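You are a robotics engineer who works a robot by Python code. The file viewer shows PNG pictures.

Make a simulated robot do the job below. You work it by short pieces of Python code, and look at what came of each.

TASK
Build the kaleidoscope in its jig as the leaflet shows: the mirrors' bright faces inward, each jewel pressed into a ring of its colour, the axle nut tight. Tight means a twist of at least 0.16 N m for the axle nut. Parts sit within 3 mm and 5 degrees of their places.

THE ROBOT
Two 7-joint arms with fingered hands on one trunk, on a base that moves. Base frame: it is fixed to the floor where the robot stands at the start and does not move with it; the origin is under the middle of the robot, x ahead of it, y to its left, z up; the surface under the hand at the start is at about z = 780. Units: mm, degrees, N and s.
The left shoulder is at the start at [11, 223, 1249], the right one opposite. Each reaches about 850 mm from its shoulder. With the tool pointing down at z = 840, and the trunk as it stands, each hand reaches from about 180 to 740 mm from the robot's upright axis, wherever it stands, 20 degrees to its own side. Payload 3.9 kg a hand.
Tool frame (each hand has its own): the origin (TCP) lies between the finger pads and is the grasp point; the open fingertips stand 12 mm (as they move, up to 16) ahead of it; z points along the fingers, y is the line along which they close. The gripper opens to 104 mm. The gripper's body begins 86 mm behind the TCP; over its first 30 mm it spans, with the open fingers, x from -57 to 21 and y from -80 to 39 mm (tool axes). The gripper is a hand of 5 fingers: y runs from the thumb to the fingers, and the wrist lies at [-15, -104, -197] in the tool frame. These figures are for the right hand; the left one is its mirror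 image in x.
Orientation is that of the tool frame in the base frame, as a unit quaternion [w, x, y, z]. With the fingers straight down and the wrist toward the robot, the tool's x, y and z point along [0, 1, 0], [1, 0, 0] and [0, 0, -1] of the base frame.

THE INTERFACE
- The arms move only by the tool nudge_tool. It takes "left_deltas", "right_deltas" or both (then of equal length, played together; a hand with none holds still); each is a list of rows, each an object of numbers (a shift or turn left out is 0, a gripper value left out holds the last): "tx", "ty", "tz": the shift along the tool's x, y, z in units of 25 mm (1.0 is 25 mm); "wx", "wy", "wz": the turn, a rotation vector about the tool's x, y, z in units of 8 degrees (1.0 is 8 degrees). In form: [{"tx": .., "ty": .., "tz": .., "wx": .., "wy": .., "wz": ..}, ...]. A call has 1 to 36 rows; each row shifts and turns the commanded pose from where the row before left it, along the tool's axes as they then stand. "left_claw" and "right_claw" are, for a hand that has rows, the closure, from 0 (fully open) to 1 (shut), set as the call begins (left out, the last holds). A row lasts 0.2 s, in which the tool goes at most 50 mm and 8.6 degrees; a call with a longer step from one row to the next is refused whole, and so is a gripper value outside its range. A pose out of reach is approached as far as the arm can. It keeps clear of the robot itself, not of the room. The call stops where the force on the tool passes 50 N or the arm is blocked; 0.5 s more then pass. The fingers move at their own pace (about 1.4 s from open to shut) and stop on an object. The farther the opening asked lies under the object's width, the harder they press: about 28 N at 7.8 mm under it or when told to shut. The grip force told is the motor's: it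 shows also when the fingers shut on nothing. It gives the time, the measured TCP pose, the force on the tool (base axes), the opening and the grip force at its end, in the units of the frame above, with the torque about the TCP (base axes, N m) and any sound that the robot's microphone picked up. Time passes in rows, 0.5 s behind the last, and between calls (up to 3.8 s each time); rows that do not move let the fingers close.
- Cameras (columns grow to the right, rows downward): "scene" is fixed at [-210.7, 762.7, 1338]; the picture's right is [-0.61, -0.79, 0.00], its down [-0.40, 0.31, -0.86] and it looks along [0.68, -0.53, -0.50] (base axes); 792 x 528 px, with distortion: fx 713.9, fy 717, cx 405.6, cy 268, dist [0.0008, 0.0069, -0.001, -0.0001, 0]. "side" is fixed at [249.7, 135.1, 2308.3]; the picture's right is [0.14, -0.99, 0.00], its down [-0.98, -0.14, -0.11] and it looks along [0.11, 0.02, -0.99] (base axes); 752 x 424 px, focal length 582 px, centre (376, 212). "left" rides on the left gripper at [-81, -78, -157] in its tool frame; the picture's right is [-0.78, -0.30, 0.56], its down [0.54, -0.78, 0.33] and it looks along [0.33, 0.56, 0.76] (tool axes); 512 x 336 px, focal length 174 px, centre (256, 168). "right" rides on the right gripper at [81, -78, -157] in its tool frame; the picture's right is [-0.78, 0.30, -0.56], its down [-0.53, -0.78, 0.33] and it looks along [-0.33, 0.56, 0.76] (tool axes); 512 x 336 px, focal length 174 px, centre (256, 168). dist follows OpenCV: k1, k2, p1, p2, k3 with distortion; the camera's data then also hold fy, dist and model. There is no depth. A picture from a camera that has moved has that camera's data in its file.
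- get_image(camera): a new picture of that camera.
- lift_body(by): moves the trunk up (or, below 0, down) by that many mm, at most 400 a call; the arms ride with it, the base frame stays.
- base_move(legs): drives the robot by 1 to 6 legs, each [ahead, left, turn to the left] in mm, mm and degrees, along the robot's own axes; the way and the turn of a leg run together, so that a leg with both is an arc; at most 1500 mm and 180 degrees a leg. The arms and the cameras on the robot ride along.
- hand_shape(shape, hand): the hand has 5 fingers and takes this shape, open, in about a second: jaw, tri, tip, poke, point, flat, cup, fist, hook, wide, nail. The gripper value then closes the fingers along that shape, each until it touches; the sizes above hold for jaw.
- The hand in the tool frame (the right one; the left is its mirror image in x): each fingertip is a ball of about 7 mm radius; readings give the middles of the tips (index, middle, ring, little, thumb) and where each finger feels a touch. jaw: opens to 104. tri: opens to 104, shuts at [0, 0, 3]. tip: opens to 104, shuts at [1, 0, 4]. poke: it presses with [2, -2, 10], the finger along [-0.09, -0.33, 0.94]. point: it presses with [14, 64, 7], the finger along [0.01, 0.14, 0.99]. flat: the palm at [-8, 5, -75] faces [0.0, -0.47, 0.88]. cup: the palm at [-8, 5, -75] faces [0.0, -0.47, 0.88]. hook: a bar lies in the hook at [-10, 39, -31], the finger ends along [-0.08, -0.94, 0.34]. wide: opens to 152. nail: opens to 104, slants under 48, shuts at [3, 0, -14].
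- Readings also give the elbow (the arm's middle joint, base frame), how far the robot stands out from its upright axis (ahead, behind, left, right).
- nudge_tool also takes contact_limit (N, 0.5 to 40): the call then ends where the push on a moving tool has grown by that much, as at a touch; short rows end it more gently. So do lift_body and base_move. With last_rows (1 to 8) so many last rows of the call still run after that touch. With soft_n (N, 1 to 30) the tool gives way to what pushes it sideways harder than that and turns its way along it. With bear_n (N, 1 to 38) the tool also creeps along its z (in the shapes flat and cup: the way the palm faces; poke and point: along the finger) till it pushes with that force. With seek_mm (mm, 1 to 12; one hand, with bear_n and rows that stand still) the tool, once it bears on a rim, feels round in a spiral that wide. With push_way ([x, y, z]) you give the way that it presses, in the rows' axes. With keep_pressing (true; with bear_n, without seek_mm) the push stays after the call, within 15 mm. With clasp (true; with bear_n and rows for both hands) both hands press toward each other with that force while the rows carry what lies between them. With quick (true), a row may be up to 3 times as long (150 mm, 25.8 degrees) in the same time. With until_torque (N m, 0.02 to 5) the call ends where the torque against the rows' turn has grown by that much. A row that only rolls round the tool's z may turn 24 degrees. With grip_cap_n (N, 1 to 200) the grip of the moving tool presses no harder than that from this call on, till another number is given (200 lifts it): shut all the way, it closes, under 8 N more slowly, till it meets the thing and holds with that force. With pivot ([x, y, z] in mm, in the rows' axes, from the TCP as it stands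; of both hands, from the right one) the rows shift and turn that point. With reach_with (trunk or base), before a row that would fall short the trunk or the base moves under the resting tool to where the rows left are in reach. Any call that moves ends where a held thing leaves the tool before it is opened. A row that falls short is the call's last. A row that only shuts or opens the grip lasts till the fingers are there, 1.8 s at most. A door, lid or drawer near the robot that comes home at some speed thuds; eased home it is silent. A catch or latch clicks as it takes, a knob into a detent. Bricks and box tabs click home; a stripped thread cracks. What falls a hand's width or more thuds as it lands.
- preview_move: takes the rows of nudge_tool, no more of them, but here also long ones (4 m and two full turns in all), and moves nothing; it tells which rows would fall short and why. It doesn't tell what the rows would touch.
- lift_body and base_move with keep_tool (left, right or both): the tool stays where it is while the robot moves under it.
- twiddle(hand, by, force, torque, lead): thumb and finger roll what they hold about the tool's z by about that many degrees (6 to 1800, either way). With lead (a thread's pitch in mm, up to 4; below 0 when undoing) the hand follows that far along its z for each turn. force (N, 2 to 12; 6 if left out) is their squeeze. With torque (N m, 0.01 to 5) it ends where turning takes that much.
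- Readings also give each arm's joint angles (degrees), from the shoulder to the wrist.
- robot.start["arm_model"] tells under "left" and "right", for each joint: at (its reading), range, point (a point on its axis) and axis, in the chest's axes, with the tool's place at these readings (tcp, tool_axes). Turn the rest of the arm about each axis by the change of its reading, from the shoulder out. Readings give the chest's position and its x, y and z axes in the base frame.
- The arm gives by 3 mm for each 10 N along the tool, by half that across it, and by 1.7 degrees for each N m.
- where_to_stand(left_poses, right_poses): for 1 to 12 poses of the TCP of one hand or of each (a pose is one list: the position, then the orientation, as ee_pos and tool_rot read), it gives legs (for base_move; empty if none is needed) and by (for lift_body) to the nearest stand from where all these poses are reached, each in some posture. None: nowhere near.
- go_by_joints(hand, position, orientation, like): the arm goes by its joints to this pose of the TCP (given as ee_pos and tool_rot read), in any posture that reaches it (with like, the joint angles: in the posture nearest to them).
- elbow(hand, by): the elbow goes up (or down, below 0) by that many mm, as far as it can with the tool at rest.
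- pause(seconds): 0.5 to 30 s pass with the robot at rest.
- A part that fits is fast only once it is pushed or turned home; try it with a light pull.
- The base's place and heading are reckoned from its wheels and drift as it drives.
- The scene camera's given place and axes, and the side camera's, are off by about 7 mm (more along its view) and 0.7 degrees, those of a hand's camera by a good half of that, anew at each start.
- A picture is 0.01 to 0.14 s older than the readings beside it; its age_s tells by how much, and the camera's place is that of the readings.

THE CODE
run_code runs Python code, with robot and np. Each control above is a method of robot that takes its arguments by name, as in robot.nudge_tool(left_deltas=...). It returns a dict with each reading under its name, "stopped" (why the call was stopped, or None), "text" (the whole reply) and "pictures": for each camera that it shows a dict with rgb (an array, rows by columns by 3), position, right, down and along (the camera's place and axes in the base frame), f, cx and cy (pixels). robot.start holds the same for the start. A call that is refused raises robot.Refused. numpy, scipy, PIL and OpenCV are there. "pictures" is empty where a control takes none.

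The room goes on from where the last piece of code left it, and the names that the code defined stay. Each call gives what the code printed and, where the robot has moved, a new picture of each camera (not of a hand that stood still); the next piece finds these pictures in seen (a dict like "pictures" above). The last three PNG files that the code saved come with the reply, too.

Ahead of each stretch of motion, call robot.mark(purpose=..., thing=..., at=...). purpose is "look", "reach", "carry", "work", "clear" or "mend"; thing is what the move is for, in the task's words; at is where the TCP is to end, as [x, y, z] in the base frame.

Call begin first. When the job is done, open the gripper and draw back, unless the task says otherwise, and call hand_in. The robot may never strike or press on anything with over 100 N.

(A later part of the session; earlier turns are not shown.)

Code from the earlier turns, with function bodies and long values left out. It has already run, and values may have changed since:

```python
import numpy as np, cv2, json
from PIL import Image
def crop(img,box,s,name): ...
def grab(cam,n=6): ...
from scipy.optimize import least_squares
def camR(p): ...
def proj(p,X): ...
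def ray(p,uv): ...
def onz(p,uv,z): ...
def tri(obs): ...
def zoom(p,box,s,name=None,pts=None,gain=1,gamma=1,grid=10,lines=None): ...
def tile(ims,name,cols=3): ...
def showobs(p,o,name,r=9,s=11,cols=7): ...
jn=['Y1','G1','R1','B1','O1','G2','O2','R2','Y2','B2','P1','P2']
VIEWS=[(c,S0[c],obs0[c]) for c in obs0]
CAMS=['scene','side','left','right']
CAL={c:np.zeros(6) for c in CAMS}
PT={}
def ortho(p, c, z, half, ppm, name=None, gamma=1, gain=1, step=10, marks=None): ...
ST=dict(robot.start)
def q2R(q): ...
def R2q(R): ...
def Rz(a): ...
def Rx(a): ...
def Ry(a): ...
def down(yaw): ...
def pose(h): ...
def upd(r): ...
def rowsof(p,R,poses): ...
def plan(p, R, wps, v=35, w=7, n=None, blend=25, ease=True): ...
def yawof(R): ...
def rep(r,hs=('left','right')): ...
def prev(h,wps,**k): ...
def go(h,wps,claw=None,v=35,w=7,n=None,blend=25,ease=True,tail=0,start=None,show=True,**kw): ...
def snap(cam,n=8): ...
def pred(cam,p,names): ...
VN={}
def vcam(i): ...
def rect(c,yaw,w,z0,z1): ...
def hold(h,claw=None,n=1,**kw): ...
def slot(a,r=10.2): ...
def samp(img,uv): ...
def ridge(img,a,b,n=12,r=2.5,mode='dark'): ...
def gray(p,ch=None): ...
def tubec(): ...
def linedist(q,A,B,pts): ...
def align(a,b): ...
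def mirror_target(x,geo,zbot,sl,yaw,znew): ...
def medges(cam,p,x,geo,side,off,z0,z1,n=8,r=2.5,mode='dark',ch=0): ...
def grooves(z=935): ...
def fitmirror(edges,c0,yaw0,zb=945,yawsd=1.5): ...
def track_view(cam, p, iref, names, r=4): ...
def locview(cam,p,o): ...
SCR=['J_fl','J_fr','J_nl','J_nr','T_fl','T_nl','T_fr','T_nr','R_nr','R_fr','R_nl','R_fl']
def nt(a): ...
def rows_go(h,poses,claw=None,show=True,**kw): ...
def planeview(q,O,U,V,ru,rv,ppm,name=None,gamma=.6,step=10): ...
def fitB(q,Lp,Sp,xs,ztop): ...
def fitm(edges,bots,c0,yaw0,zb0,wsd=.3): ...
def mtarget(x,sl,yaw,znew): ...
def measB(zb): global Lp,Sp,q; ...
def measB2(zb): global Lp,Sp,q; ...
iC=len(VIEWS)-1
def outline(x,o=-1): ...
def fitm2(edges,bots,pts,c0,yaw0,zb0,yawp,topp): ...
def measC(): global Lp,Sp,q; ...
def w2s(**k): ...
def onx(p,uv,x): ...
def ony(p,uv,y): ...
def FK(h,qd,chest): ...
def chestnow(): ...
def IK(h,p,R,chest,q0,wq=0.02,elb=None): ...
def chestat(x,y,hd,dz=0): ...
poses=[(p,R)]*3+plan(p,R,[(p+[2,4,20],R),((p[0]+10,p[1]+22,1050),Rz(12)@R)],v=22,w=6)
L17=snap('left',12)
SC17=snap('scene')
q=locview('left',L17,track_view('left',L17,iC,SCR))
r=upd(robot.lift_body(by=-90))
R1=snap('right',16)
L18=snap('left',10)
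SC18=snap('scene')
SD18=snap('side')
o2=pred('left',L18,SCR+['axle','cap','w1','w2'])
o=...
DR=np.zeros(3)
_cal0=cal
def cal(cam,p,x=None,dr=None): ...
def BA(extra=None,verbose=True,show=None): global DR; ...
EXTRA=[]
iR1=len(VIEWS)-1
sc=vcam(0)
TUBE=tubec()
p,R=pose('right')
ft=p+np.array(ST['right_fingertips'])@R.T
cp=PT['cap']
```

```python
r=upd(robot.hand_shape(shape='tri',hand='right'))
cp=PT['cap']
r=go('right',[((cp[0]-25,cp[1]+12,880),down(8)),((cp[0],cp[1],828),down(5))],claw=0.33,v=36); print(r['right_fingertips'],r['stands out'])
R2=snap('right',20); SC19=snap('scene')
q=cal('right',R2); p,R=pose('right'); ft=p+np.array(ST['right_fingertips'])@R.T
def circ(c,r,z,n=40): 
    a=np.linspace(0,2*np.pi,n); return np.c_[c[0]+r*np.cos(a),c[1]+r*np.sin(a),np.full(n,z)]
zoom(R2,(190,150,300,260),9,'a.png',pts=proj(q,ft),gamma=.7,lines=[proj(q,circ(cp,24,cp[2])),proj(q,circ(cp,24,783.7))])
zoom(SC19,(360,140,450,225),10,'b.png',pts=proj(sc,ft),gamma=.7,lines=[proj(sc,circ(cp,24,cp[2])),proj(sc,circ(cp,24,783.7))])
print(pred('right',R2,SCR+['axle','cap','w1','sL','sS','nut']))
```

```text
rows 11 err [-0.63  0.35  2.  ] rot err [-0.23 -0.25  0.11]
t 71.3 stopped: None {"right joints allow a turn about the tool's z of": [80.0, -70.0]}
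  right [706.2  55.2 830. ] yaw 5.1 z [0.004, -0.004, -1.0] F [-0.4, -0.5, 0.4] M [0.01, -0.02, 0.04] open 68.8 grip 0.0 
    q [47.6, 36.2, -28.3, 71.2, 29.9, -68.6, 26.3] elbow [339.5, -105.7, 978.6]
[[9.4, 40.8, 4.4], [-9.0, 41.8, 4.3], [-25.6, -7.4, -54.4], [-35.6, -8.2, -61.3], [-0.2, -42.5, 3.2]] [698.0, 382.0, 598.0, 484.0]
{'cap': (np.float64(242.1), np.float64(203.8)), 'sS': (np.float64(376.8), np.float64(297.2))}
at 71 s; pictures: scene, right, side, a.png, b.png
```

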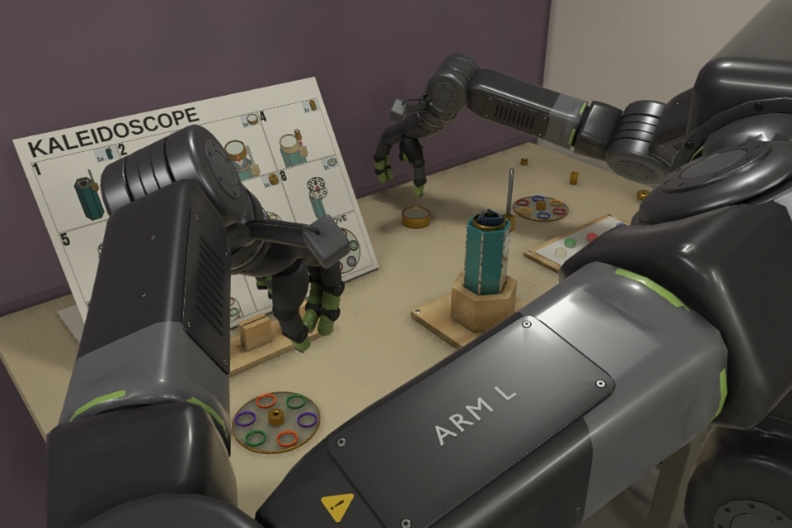

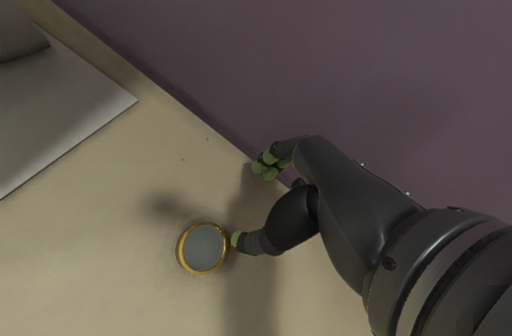

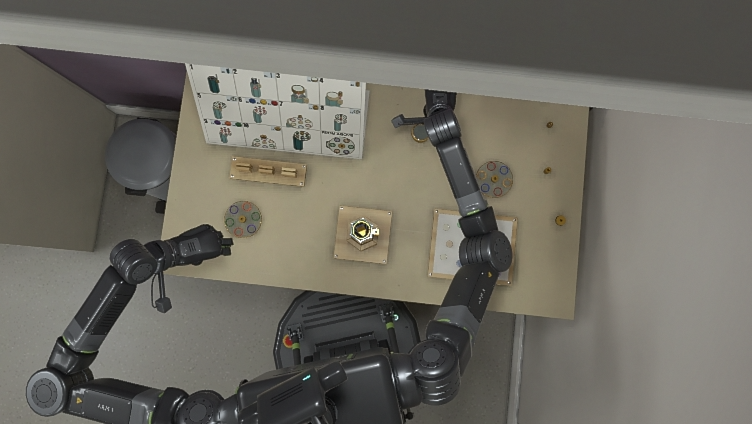

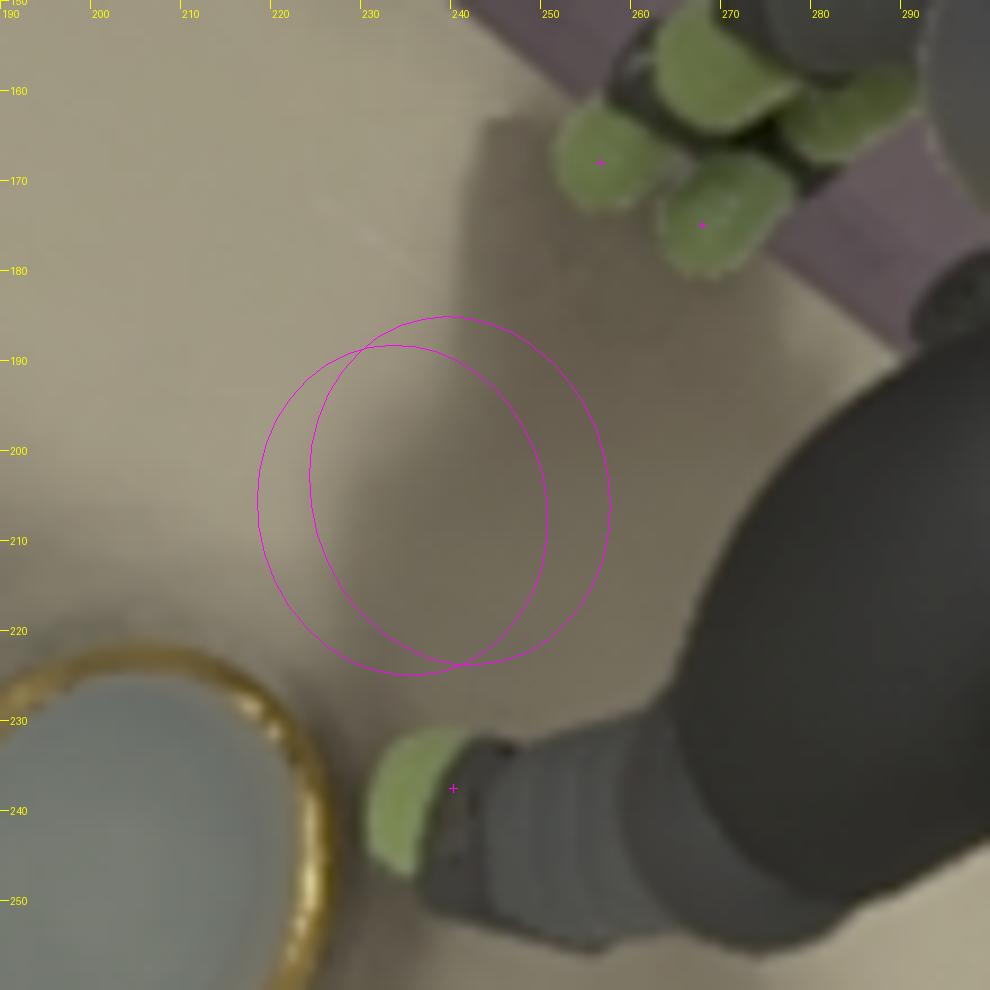

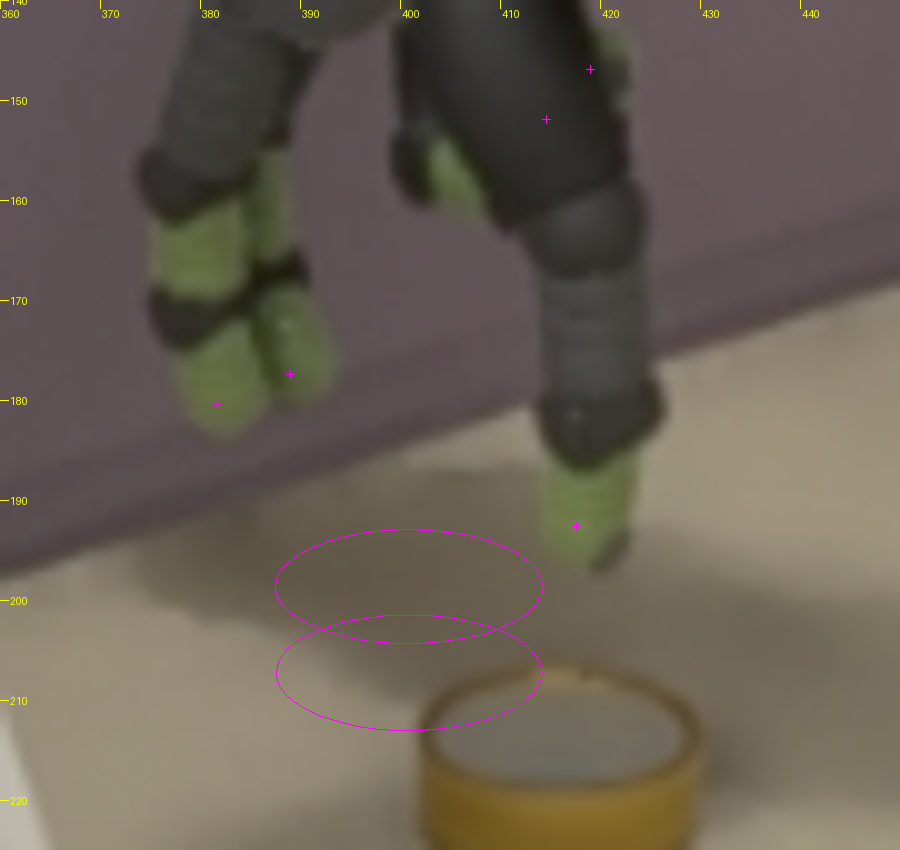

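```python
SD19=snap('side')
def fitcircle(q,c,z,r,g,mode='edge',rr=2.5,angs=None,sign=0,zfree=False,rfree=True,it=2):
    # edge points of a horizontal circle -> centre
    c=np.array(c[:2],float); A=np.radians(np.arange(0,360,8) if angs is None else angs)
    for k in range(it):
        X=np.c_[c[0]+r*np.cos(A),c[1]+r*np.sin(A),np.full(len(A),z)]; U=proj(q,X)
        T=proj(q,X+np.c_[-np.sin(A),np.cos(A),0*A]*.1)-U; T/=np.linalg.norm(T,axis=1)[:,None]; N=np.c_[-T[:,1],T[:,0]]
        N*=np.sign(np.sum(N*(U-proj(q,[[*c,z]])),1))[:,None]
        s=np.arange(-rr,rr+.01,.05); pr=np.mean([samp(g,U[:,None]+s[None,:,None]*N[:,None]+j*T[:,None]) for j in(-.7,0,.7)],0)
        if mode=='edge': gr=np.gradient(pr,axis=1); sc_=np.abs(gr) if sign==0 else sign*gr
        else: sc_=pr
        pts=U+s[np.argmax(sc_,1)][:,None]*N; W=np.array([onz(q,u,z)[:2] for u in pts])
        f=least_squares(lambda x:np.r_[np.linalg.norm(W-x[:2],axis=1)-x[2],(x[2]-r)*(0 if rfree else 100)],[*c,r],loss='cauchy',f_scale=.3)
        c,r=f.x[:2],f.x[2]; rr=max(rr*.6,1.2)
    return c,r,pts,np.median(np.abs(f.fun))
print(tri([(q,(203.5,246.5)),(sc,(416,213))]))
c,_=tri([(q,(203.5,246.5)),(sc,(416,213))])
g=gray(R2,2)-gray(R2,0)
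for z in (799,801,803):
    c1,r1,pts,e=fitcircle(q,c,z,21,g,sign=-1,rr=4); c2,r2,pts2,e2=fitcircle(sc,c,z,21,gray(SC19,2)-gray(SC19,0),sign=-1); print(z,c1,r1,e,c2,r2,e2)
tile([zoom(R2,(165,210,245,285),9,pts=pts),Image.fromarray(np.clip(128+3*(SD19['rgb'].astype(int)-SD18['rgb']),0,255).astype(np.uint8))],'a.png',2)
```

```text
(array([643.83,  71.93, 801.41]), [array([0.44, 0.93]), array([-0.58,  0.11])])
799 [644.86  70.89] 21.477263205559037 0.17313919407428813 [644.8   70.21] 20.314367888962213 0.35165302096973505
801 [644.59  71.53] 21.25582474062184 0.1739636544361023 [641.59  72.81] 20.227804156637962 0.3495451672369203
803 [644.31  72.17] 21.03435138231784 0.15652700139480835 [638.51  75.35] 20.165893755001047 0.32010938021841184
at 71 s; pictures: a.png
```

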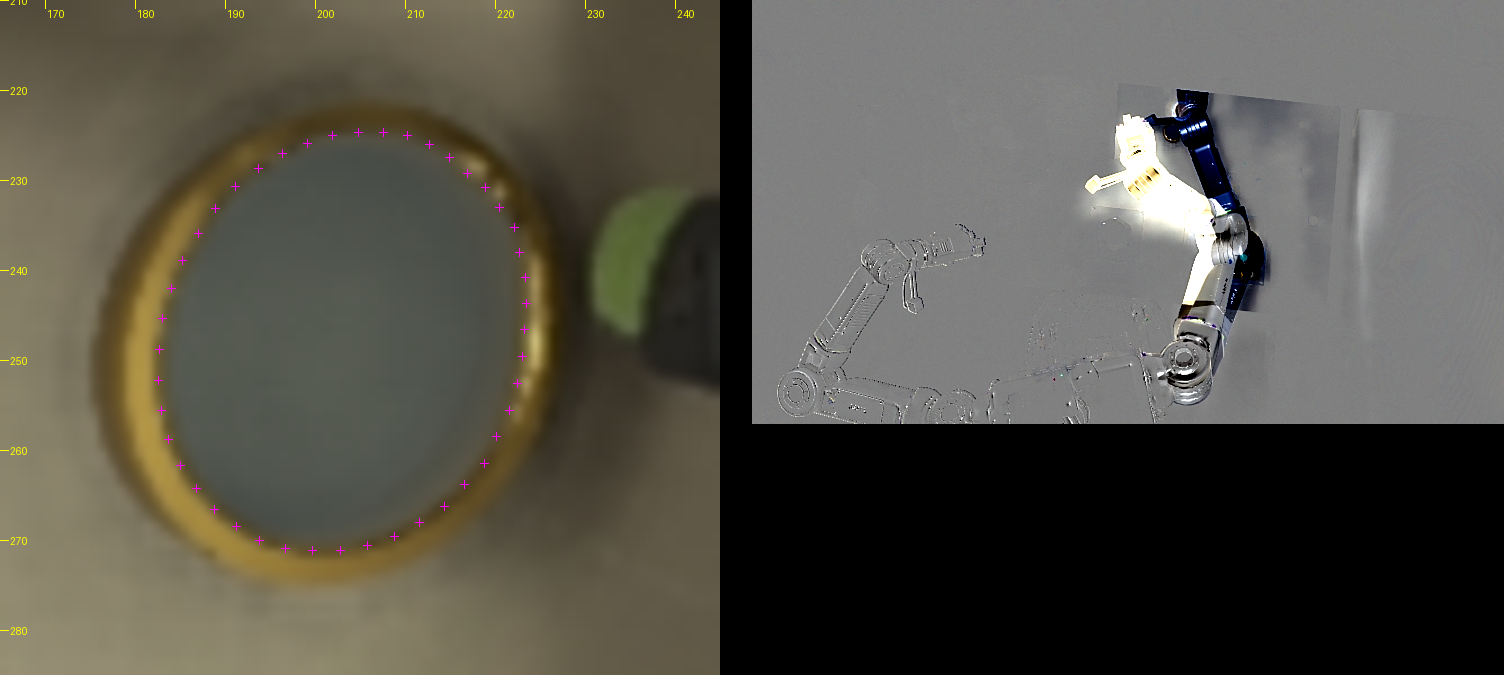

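```python
cp=np.array([644.6,71.3,800.7]); PT['cap_old']=PT['cap'].copy()
robot.mark(purpose='reach',thing='lens cap',at=[644.6,71.3,798])
r=go('right',[((cp[0]+2,cp[1],828),down(12)),((cp[0],cp[1],797.5),down(12))],v=18,blend=14)
R3=snap('right',20); SC20=snap('scene')
q=cal('right',R3); p,R=pose('right'); ft=p+np.array(ST['right_fingertips'])@R.T
zoom(R3,(200,150,300,260),9,'a.png',pts=proj(q,ft),gamma=.7,lines=[proj(q,circ(cp,24,cp[2])),proj(q,circ(cp,24,783.7))])
zoom(SC20,(375,160,465,245),10,'b.png',pts=proj(sc,ft),gamma=.7,lines=[proj(sc,circ(cp,24,cp[2])),proj(sc,circ(cp,24,783.7))])
print(fitcircle(q,cp,800.7,21,gray(R3,2)-gray(R3,0),sign=-1,rr=3)[:2])
```

```text
rows 8 err [-0.6 -0.3  0.4] rot err [ 0.14  0.18 -0.23]
t 73.3 stopped: None {"right joints allow a turn about the tool's z of": [120.0, -90.0]}
  right [644.   71.  797.9] yaw 11.8 z [-0.003, 0.003, -1.0] F [0.9, -0.4, 0.0] M [-0.01, -0.03, 0.01] open 68.8 grip 0.1 
    q [36.2, 39.9, -27.4, 85.5, 31.5, -67.7, 27.9] elbow [300.6, -138.9, 953.2]
(array([643.82,  71.62]), np.float64(21.288131232633482))
at 73 s; pictures: scene, right, side, a.png, b.png
```

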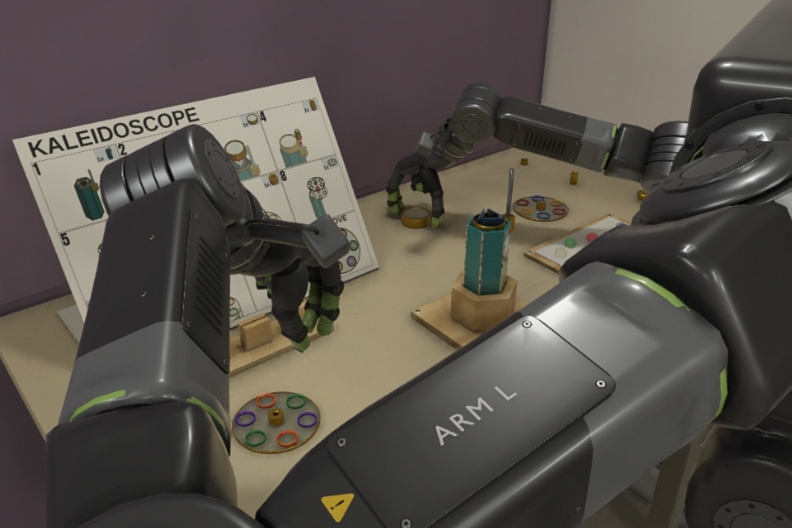

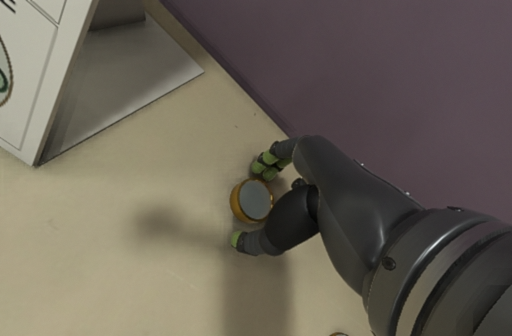

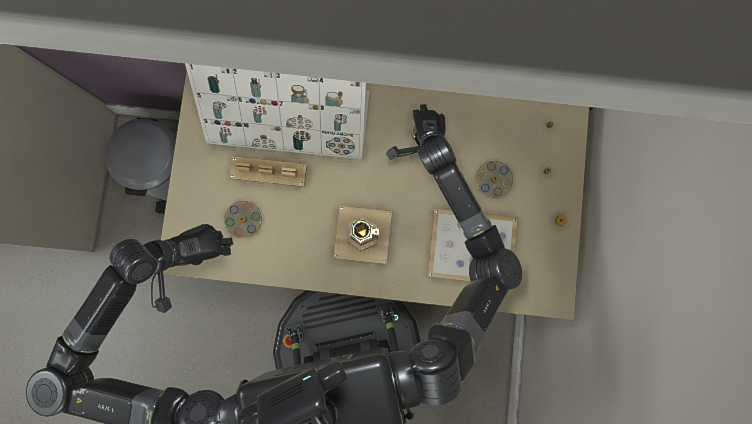

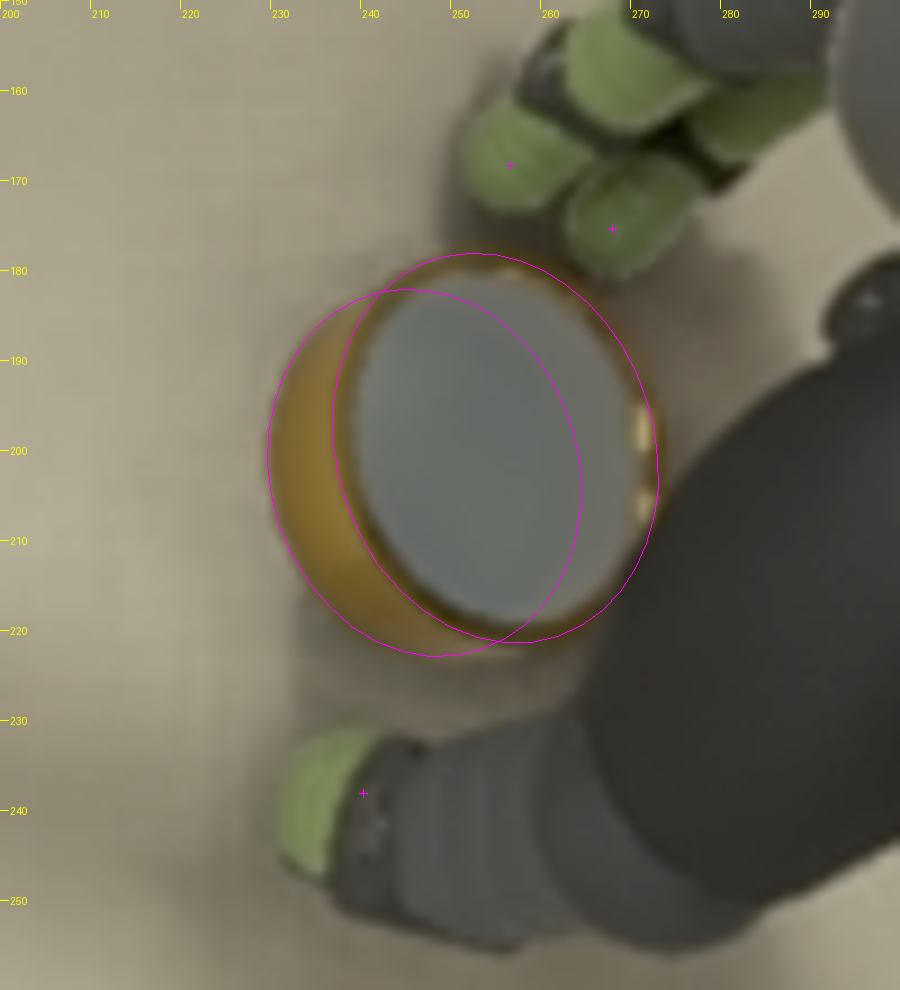

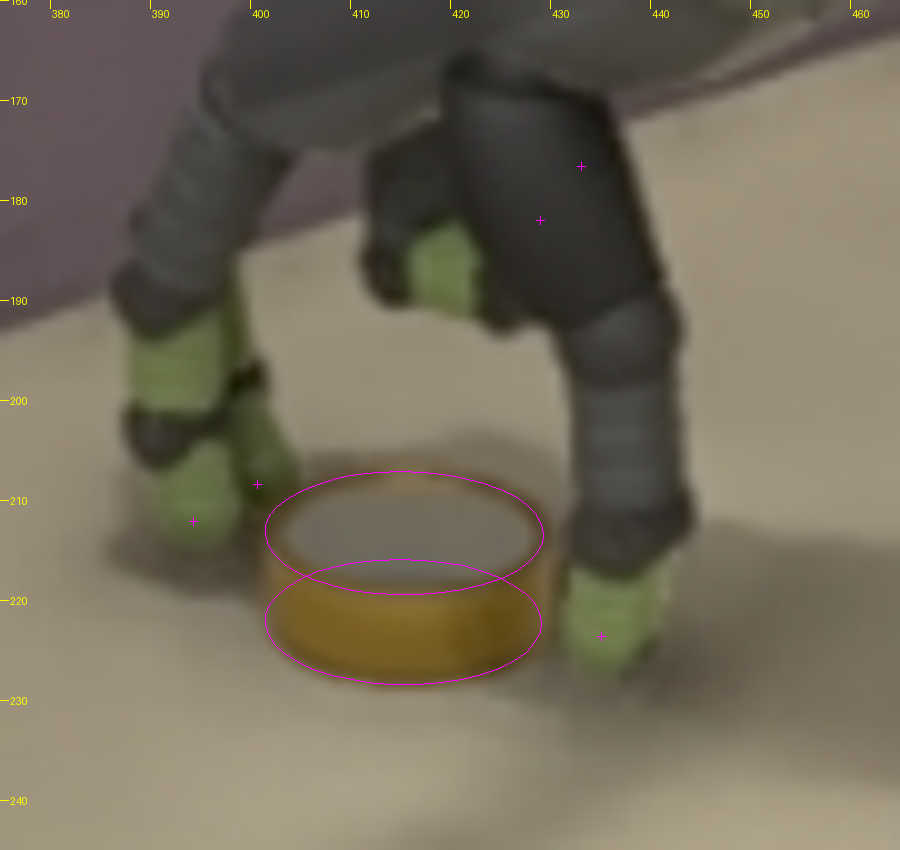

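```python
r=hold('right',claw=1,n=3,grip_cap_n=15)
assert r.get('right_touch') and sum(t is not None for t in r['right_touch'])>=3
R4=snap('right',16); q=cal('right',R4); p,R=pose('right')
c1,r1,pts,e=fitcircle(q,cp,800.7,21.3,gray(R4,2)-gray(R4,0),sign=-1,rr=3); print(c1,r1,e,'in tool',R.T@(np.r_[c1,800.7]-p))
robot.mark(purpose='carry',thing='lens cap',at=[*TUBE,948])
wps=[(p+[-8,0,70],R),((400,190,1035),down(45)),((*TUBE,1020),down(50)),((*TUBE,972),None)]
pv=robot.preview_move(right_deltas=rowsof(p,R,plan(p,R,wps,v=32,w=6,blend=22))); print(pv['text']); assert pv['text'].startswith('every row')
r=go('right',wps,v=32,w=6,blend=22); print(r.get('right_touch'),r['right_fingertips'])
R5=snap('right',20); SC21=snap('scene'); L19=snap('left',10)
q=cal('right',R5); p,R=pose('right'); ft=p+np.array(ST['right_fingertips'])@R.T
zoom(R5,(190,150,300,260),9,'a.png',pts=proj(q,ft),gamma=.7,lines=[proj(q,circ(TUBE,21,938.5))])
zoom(SC21,(440,140,540,245),9,'b.png',pts=proj(sc,ft),gamma=.7,lines=[proj(sc,circ(TUBE,21,938.5))])
o=pred('right',R5,SCR+['axle','w2']); print({k:(float(a),float(b)) for k,(a,b) in o.items()}); showobs(R5,o,'c.png',r=10,s=10,cols=6)
```

```text
t 75.2 stopped: None {'left_mean force': [0.15, -0.04, -0.1], 'right_mean force': [0.08, 0.09, -0.03], 'right_touch': [[7.7, 22.5, 4.0], [-8.3, 23.1, 3.9], None, None, [-0.2, -25.2, 2.5]], "right joints allow a turn about the tool's z of": [120.0, -90.0]}
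  right [643.9  70.9 797.6] yaw 11.8 z [-0.003, 0.003, -1.0] F [0.1, -0.4, -0.3] M [-0.02, 0.04, 0.02] open 41.0 grip 14.7 
    q [36.2, 39.9, -27.4, 85.5, 31.5, -67.7, 27.9] elbow [300.6, -138.9, 953.2]
  tips [[9.2, 25.8, 4.6], [-8.7, 27.3, 5.1], [-25.1, -6.9, -60.9], [-36.0, -8.2, -67.6], [-0.2, -30.8, 2.9]]
[640.67  70.96] 21.086847238839894 0.19431920465864572 in tool [ 0.73 -3.15 -3.09]
every row is in reach
right fingertips at the last pose, as now bent (base frame): [[364.0, 210.0, 968.0], [379.0, 200.0, 968.0], [369.0, 163.0, 1032.0], [377.0, 155.0, 1038.0], [335.0, 161.0, 968.0]]
rows 17 err [-0.17 -2.42  0.1 ] rot err [ 0.32 -0.12  0.23]
t 79.7 stopped: None {'right_touch': [[7.8, 22.4, 4.2], [-9.1, 24.7, 4.6], None, None, [0.1, -25.2, 2.3]], "right joints allow a turn about the tool's z of": [0.0, -230.0]}
  right [353.9 183.7 972.1] yaw 50.2 z [0.002, 0.006, -1.0] F [0.7, 0.1, -0.2] M [0.0, 0.03, 0.0] open 40.5 grip 14.7 
    q [52.0, 50.9, -40.9, 143.8, 58.6, -92.3, 43.3] elbow [331.7, -174.2, 1027.5]
[[7.8, 22.4, 4.2], [-9.1, 24.7, 4.6], None, None, [0.1, -25.2, 2.3]] [[7.9, 26.3, 3.8], [-8.7, 27.3, 5.1], [-24.7, -5.3, -66.4], [-37.4, -5.4, -71.7], [-0.2, -30.8, 2.9]]
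{'J_fl': (223.4, 180.3), 'J_fr': (239.0, 238.5), 'J_nl': (159.2, 191.4), 'J_nr': (173.5, 266.7), 'T_fl': (263.4, 297.7), 'R_nr': (230.6, 134.4), 'R_fr': (245.4, 134.6), 'R_nl': (212.8, 73.8), 'R_fl': (227.5, 77.2), 'axle': (278.0, 226.1), 'w2': (172.5, 77.1)}
at 80 s; pictures: scene, right, side, a.png, b.png, c.png
```

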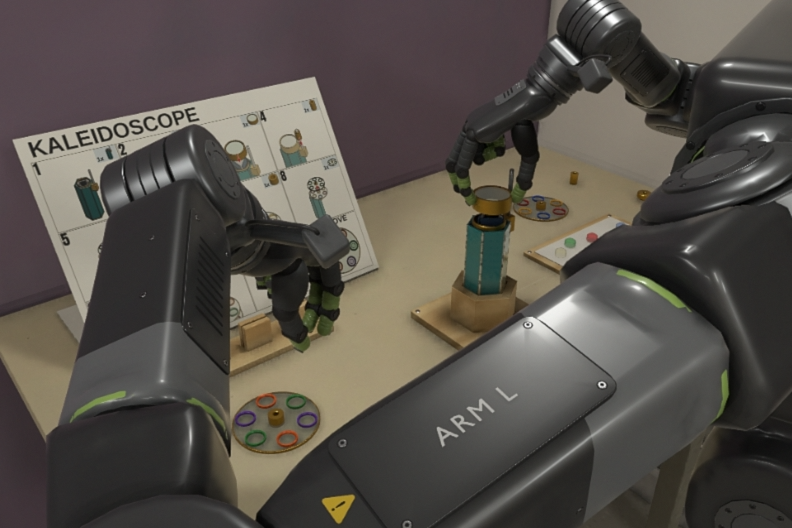

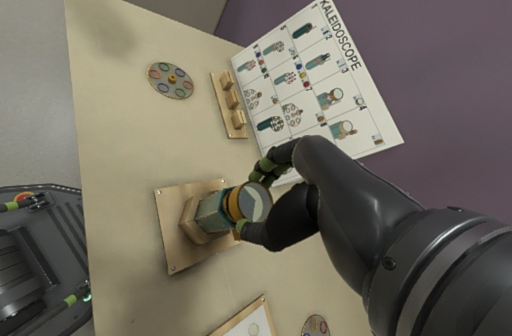

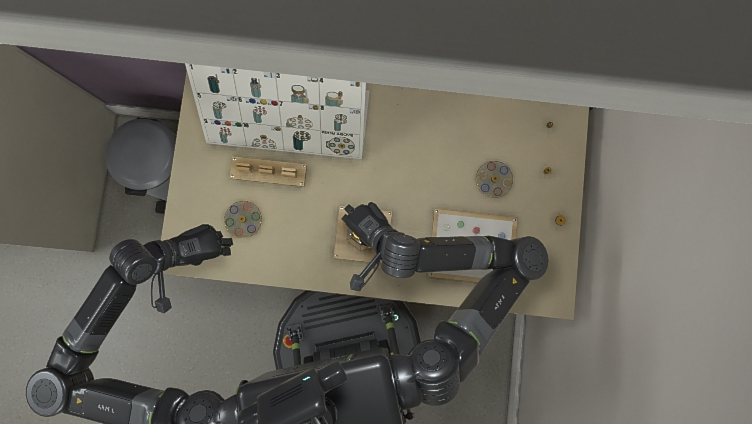

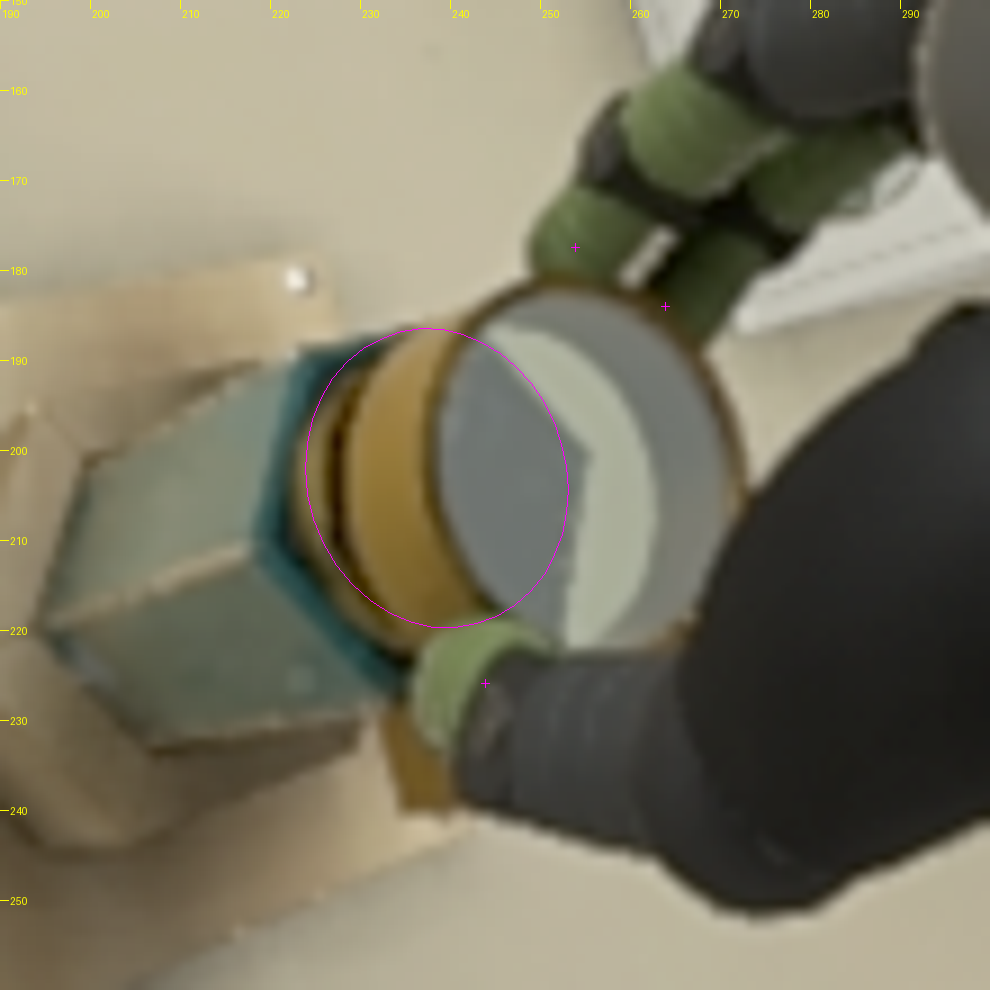

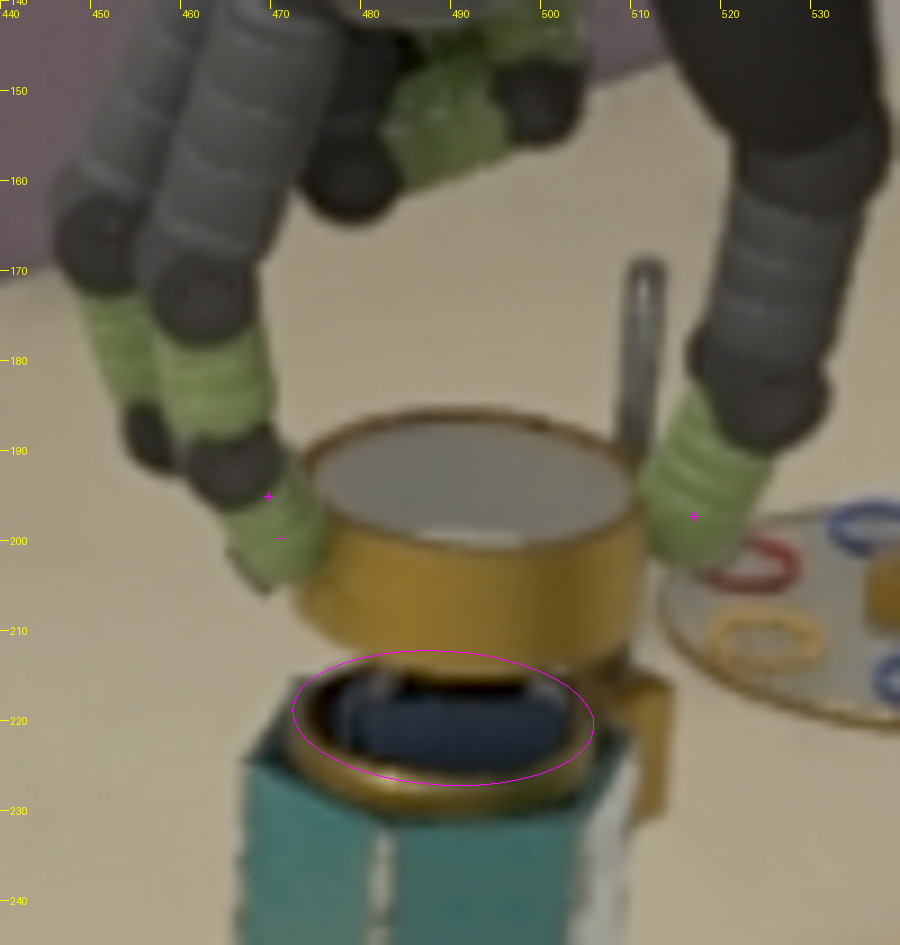

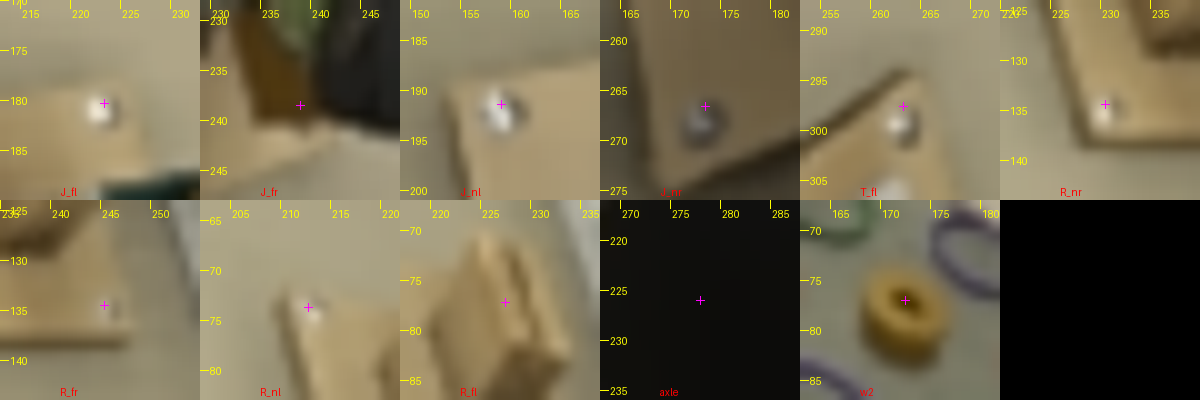

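```python
VIEWS.append(('right',R5,{'J_fl':(223.3,181.2),'J_nl':(159.5,192.2),'J_nr':(173.2,268.5),'T_fl':(263.4,299.6),'R_nr':(230.7,135.0),'R_fr':(245.6,135.0),'R_nl':(213.1,74.0),'w2':(172.6,77.1)})); iR5=len(VIEWS)-1
BA(show=['axle','J_fl','J_nr']); sc=vcam(0); TUBE=tubec(); q=vcam(iR5); print('tube',TUBE)
def fit3d(obs,c,r,rsd=1,tsd=3,zsd=3):
    # obs: (cam, pts, height offset, radius offset)
    def res(x):
        n=np.array([np.radians(x[3]),np.radians(x[4]),1]); n/=np.linalg.norm(n); out=[]
        for q,pts,h,dr in obs:
            C=x[:3]+h*n; D=np.array([ray(q,u) for u in pts]); W=q['position']+D*(((C-q['position'])@n)/(D@n))[:,None]
            V=W-C; W2=C+V/np.linalg.norm(V,axis=1)[:,None]*(x[5]+dr); U=proj(q,W2); T=proj(q,W2+.01*np.cross(n,V))-U; T/=np.linalg.norm(T,axis=1)[:,None]
            out.append(np.sum((U-pts)*np.c_[-T[:,1],T[:,0]],1)/.3)
        return np.r_[np.concatenate(out),x[3:5]/tsd,(x[5]-r)/rsd,(x[2]-c[2])/zsd]
    s=least_squares(res,[*c,0,0,r],loss='cauchy'); print('circle c',s.x[:3],'tilt',s.x[3:5],'r %.2f'%s.x[5],'med %.2f'%np.median(np.abs(s.fun))); return s.x
p,R=pose('right'); c0=p+R@np.array([.7,-3.15,-3.1])
a=fitcircle(q,c0,c0[2],21.2,gray(R5,2)-gray(R5,0),sign=-1,rr=3,angs=np.arange(-40,215,8)); b=fitcircle(sc,c0,c0[2],21,gray(SC21,2)-gray(SC21,0),sign=-1,rr=3); print(c0,a[:2],b[:2])
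xc=fit3d([(q,a[2],0,0),(sc,b[2],0,-.6)],c0,21)
# the rim of the tube measured alike
a2=fitcircle(sc,TUBE,934,21,gray(SC21,1)-gray(SC21,0),sign=1,rr=2,angs=np.arange(70,200,8)); print(a2[:2])
tile([zoom(R5,(205,170,285,240),10,pts=a[2],gamma=.7,lines=[proj(q,circ(TUBE,21,938.5))]),zoom(SC21,(455,175,525,240),10,pts=np.r_[b[2],a2[2]],gamma=.7)],'a.png')
```

```text
scene [ 4.63 -0.65 -6.43  0.19 -0.1   0.17] [1.61 2.08 1.85 0.07 0.09 0.07]
side [ 0.5  -3.8  -6.93 -0.13 -0.07 -0.32] [2.62 3.16 2.92 0.12 0.1  0.1 ]
left [ 1.3   2.64  7.5   0.33 -0.2   0.28] [1.26 0.88 1.6  0.08 0.08 0.09]
right [-0.69 -1.54 -3.15  0.17 -0.04  0.07] [1.35 1.24 1.82 0.11 0.11 0.11]
drift [-0.34  3.6  -0.08] [0.91 1.08 0.1 ]
 view 10 left [-0.33  0.26 -0.25  0.02  0.01 -0.01]
 view 11 right [ 0.05  0.   -0.52  0.04  0.04 -0.05]
 view 12 left [-0.1  -0.43  0.17 -0.02  0.06 -0.04]
 view 13 right [-0.22 -0.23  0.52 -0.05  0.01  0.05]
J_fl [415.9 249.8 792.9] [0.9 0.9 2.2]
J_nr [293.3 120.9 792.9] [1.  0.9 2.2]
axle [355.2 150.7 996.4] [0.9 0.9 2.1]
rms 0.14330579090742404
[(7, 'left', 'H5', array([ 0.05, -0.87]))]
tube [354.6  185.37]
[351.34 181.71 975.18] (array([352.34, 181.61]), np.float64(21.484659563904827)) (array([349.7 , 187.37]), np.float64(20.62021302900305))
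circle c [354.41 182.39 972.05] tilt [-1.93 -0.74] r 21.18 med 0.73
(array([353.04, 186.03]), np.float64(24.042369179555926))
at 80 s; pictures: a.png
```

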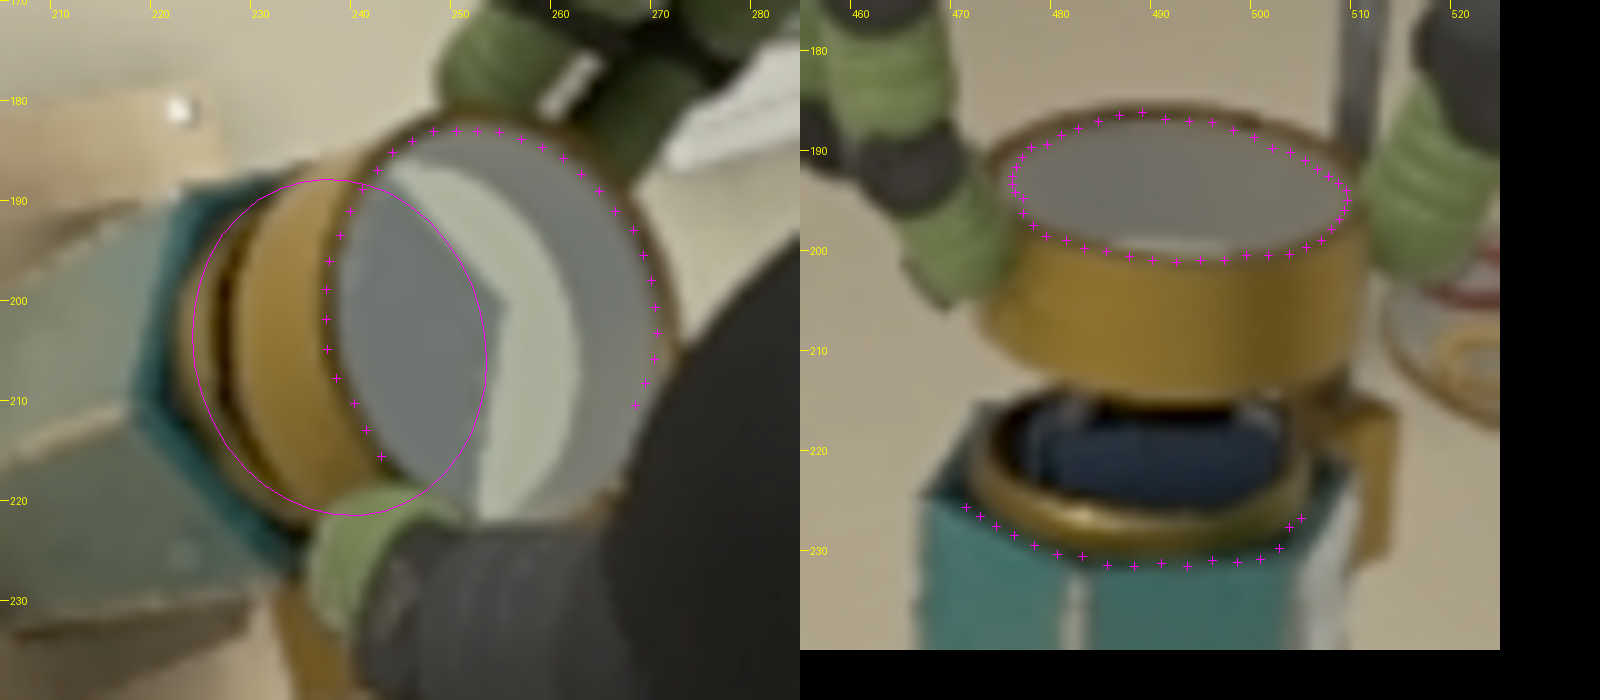

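```python
p,R=pose('right'); A=Rz(3); C=np.array([354.2,182.3,972.3]); pt=np.r_[TUBE,958]+A@(p-C)
r=rows_go('right',[(p+(pt-p)*[.8,.8,.2],Rz(2)@R),(p+(pt-p)*[1,1,.65],A@R),(pt,A@R)])
def capmeas():
    global Rp,Sp,q
    Rp=snap('right',20); Sp=snap('scene'); q=locview('right',Rp,track_view('right',Rp,iR5,SCR+['w2']))
    p,R=pose('right'); c0=p+R@np.array([0,-.8,-.3])
    a=fitcircle(q,c0,c0[2],21.2,gray(Rp,2)-gray(Rp,0),sign=-1,rr=3,angs=np.arange(-30,215,8)); b=fitcircle(sc,c0,c0[2],21,gray(Sp,2)-gray(Sp,0),sign=-1,rr=3)
    x=fit3d([(q,a[2],0,0),(sc,b[2],0,-.6)],c0,21); print('off',x[:2]-TUBE)
    tile([zoom(Rp,(205,170,285,240),10,pts=a[2],gamma=.7),zoom(Sp,(455,175,525,245),10,pts=b[2],gamma=.7)],'a.png'); return x
xc=capmeas()
```

```text
err [-0.43  1.05 -0.6 ]
t 80.7 stopped: None {'right_touch': [[6.5, 22.0, 4.3], [-9.1, 23.7, 3.6], None, None, [0.9, -25.4, 2.9]], "right joints allow a turn about the tool's z of": [0.0, -230.0]}
  right [353.8 187.8 957.2] yaw 53.2 z [0.001, 0.004, -1.0] F [-0.4, 0.8, -0.9] M [0.03, 0.01, -0.01] open 40.5 grip 14.9 
    q [49.5, 51.6, -41.8, 142.8, 57.3, -88.7, 39.5] elbow [325.5, -176.8, 1021.5]
view 8 [ 0.57  0.03  0.   -0.08 -0.15 -0.04] cost 3.9
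circle c [354.65 185.77 958.12] tilt [-2.28  0.5 ] r 21.57 med 0.69
off [0.05 0.4 ]
at 81 s; pictures: scene, right, side, a.png
```

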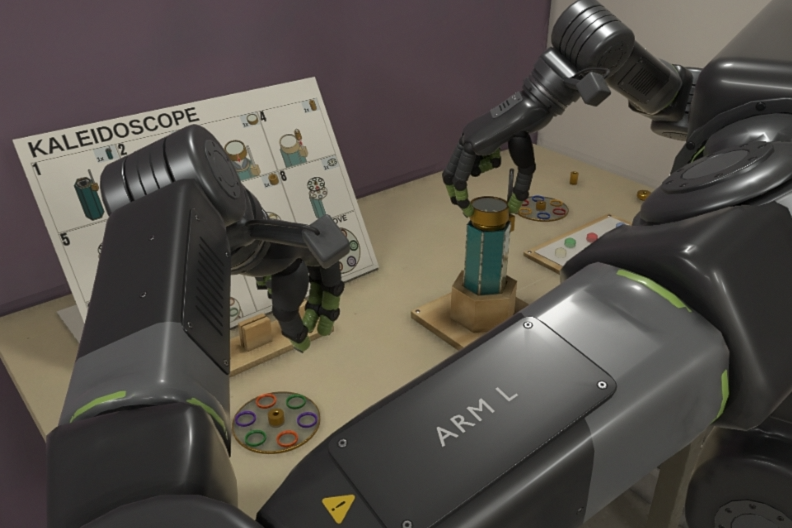

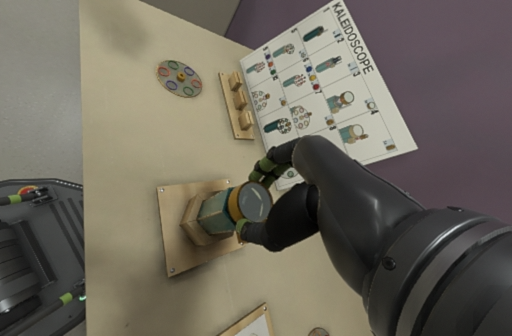

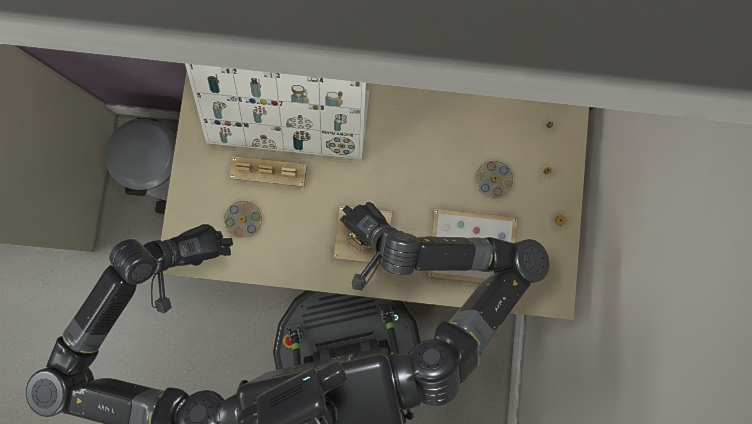

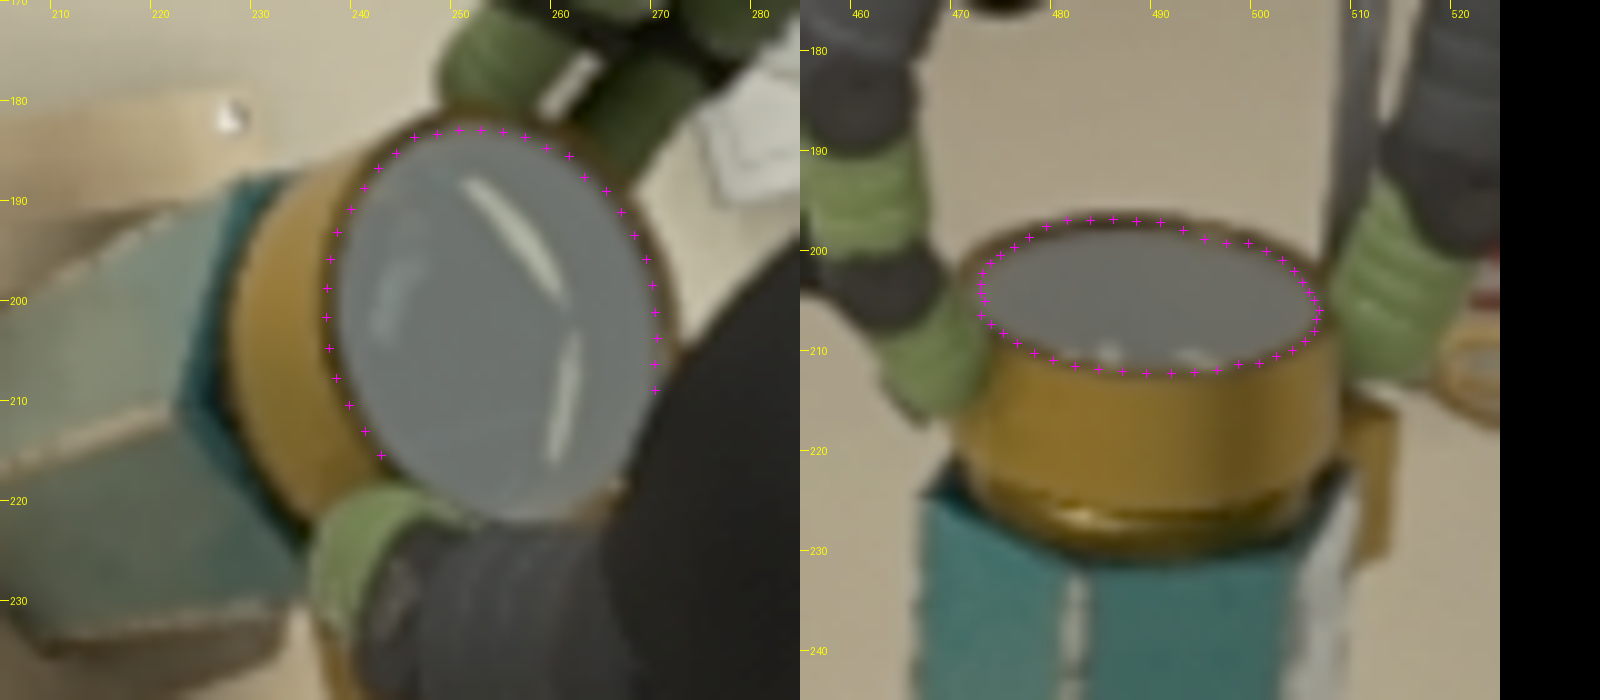

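```python
robot.mark(purpose='work',thing='lens cap',at=[354,187.5,948])
p,R=pose('right')
r=rows_go('right',[(p+[0,-.3,-k],R) for k in (2,4,6,8,10,12)],contact_limit=8); print(r['text'][-700:]); print(r.get('right_touch'))
xc=capmeas()
```

```text
err [ 0.7 -0.2  4. ]
t 82.7 stopped: stopped in row 6 (right hand): the force on the tool changed by as much as was asked; the commanded pose now lies on the row's line, as far along as the tool got {'right_touch': [[6.7, 21.7, 4.3], [-9.6, 22.5, 3.2], None, None, [0.1, -25.3, 3.4]], "right joints allow a turn about the tool's z of": [0.0, -230.0], 'stopped in row 6 (right hand)': "the force on the tool changed by as much as was asked; the commanded pose now lies on the row's line, as far along as the tool got"}
  right [354.5 187.3 949.2] yaw 53.2 z [0.004, 0.005, -1.0] F [0.7, -1.0, 1.4] M [-0.01, 0.01, -0.01] open 40.6 grip 15.1 
    q [48.1, 51.9, -42.5, 142.7, 55.6, -87.5, 39.1] elbow [319.2, -180.0, 1020.3]
, -5.4, -71.7], [-0.2, -30.8, 2.9]]
right_touch: [[6.7, 21.7, 4.3], [-9.6, 22.5, 3.2], -, -, [0.1, -25.3, 3.4]]
right_joint angles: [48.1, 51.9, -42.5, 142.7, 55.6, -87.5, 39.1]
right_elbow: [319.2, -180.0, 1020.3]
right joints allow a turn about the tool's z of: [0.0, -230.0]
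trunk travel left (down, up): [-274.0, 118.0]
robot x, y, heading: [-15.2, 202.7, 20.0]
stands out: [427.0, 382.0, 598.0, 547.0]
chest position: [-31.7, 194.8, 1160.0]
chest axes: [[0.9384, 0.3417, -0.0514], [-0.3422, 0.9396, -0.0004], [0.0482, 0.018, 0.9987]]
stopped in row 6 (right hand): the force on the tool changed by as much as was asked; the commanded pose now lies on the row's line, as far along as the tool got
[[6.7, 21.7, 4.3], [-9.6, 22.5, 3.2], None, None, [0.1, -25.3, 3.4]]
view 8 [ 0.67 -0.34  0.03 -0.08 -0.15 -0.06] cost 4.4
circle c [355.65 185.43 949.6 ] tilt [-0.85  0.29] r 21.77 med 0.73
off [1.06 0.06]
at 83 s; pictures: scene, right, side, a.png
```

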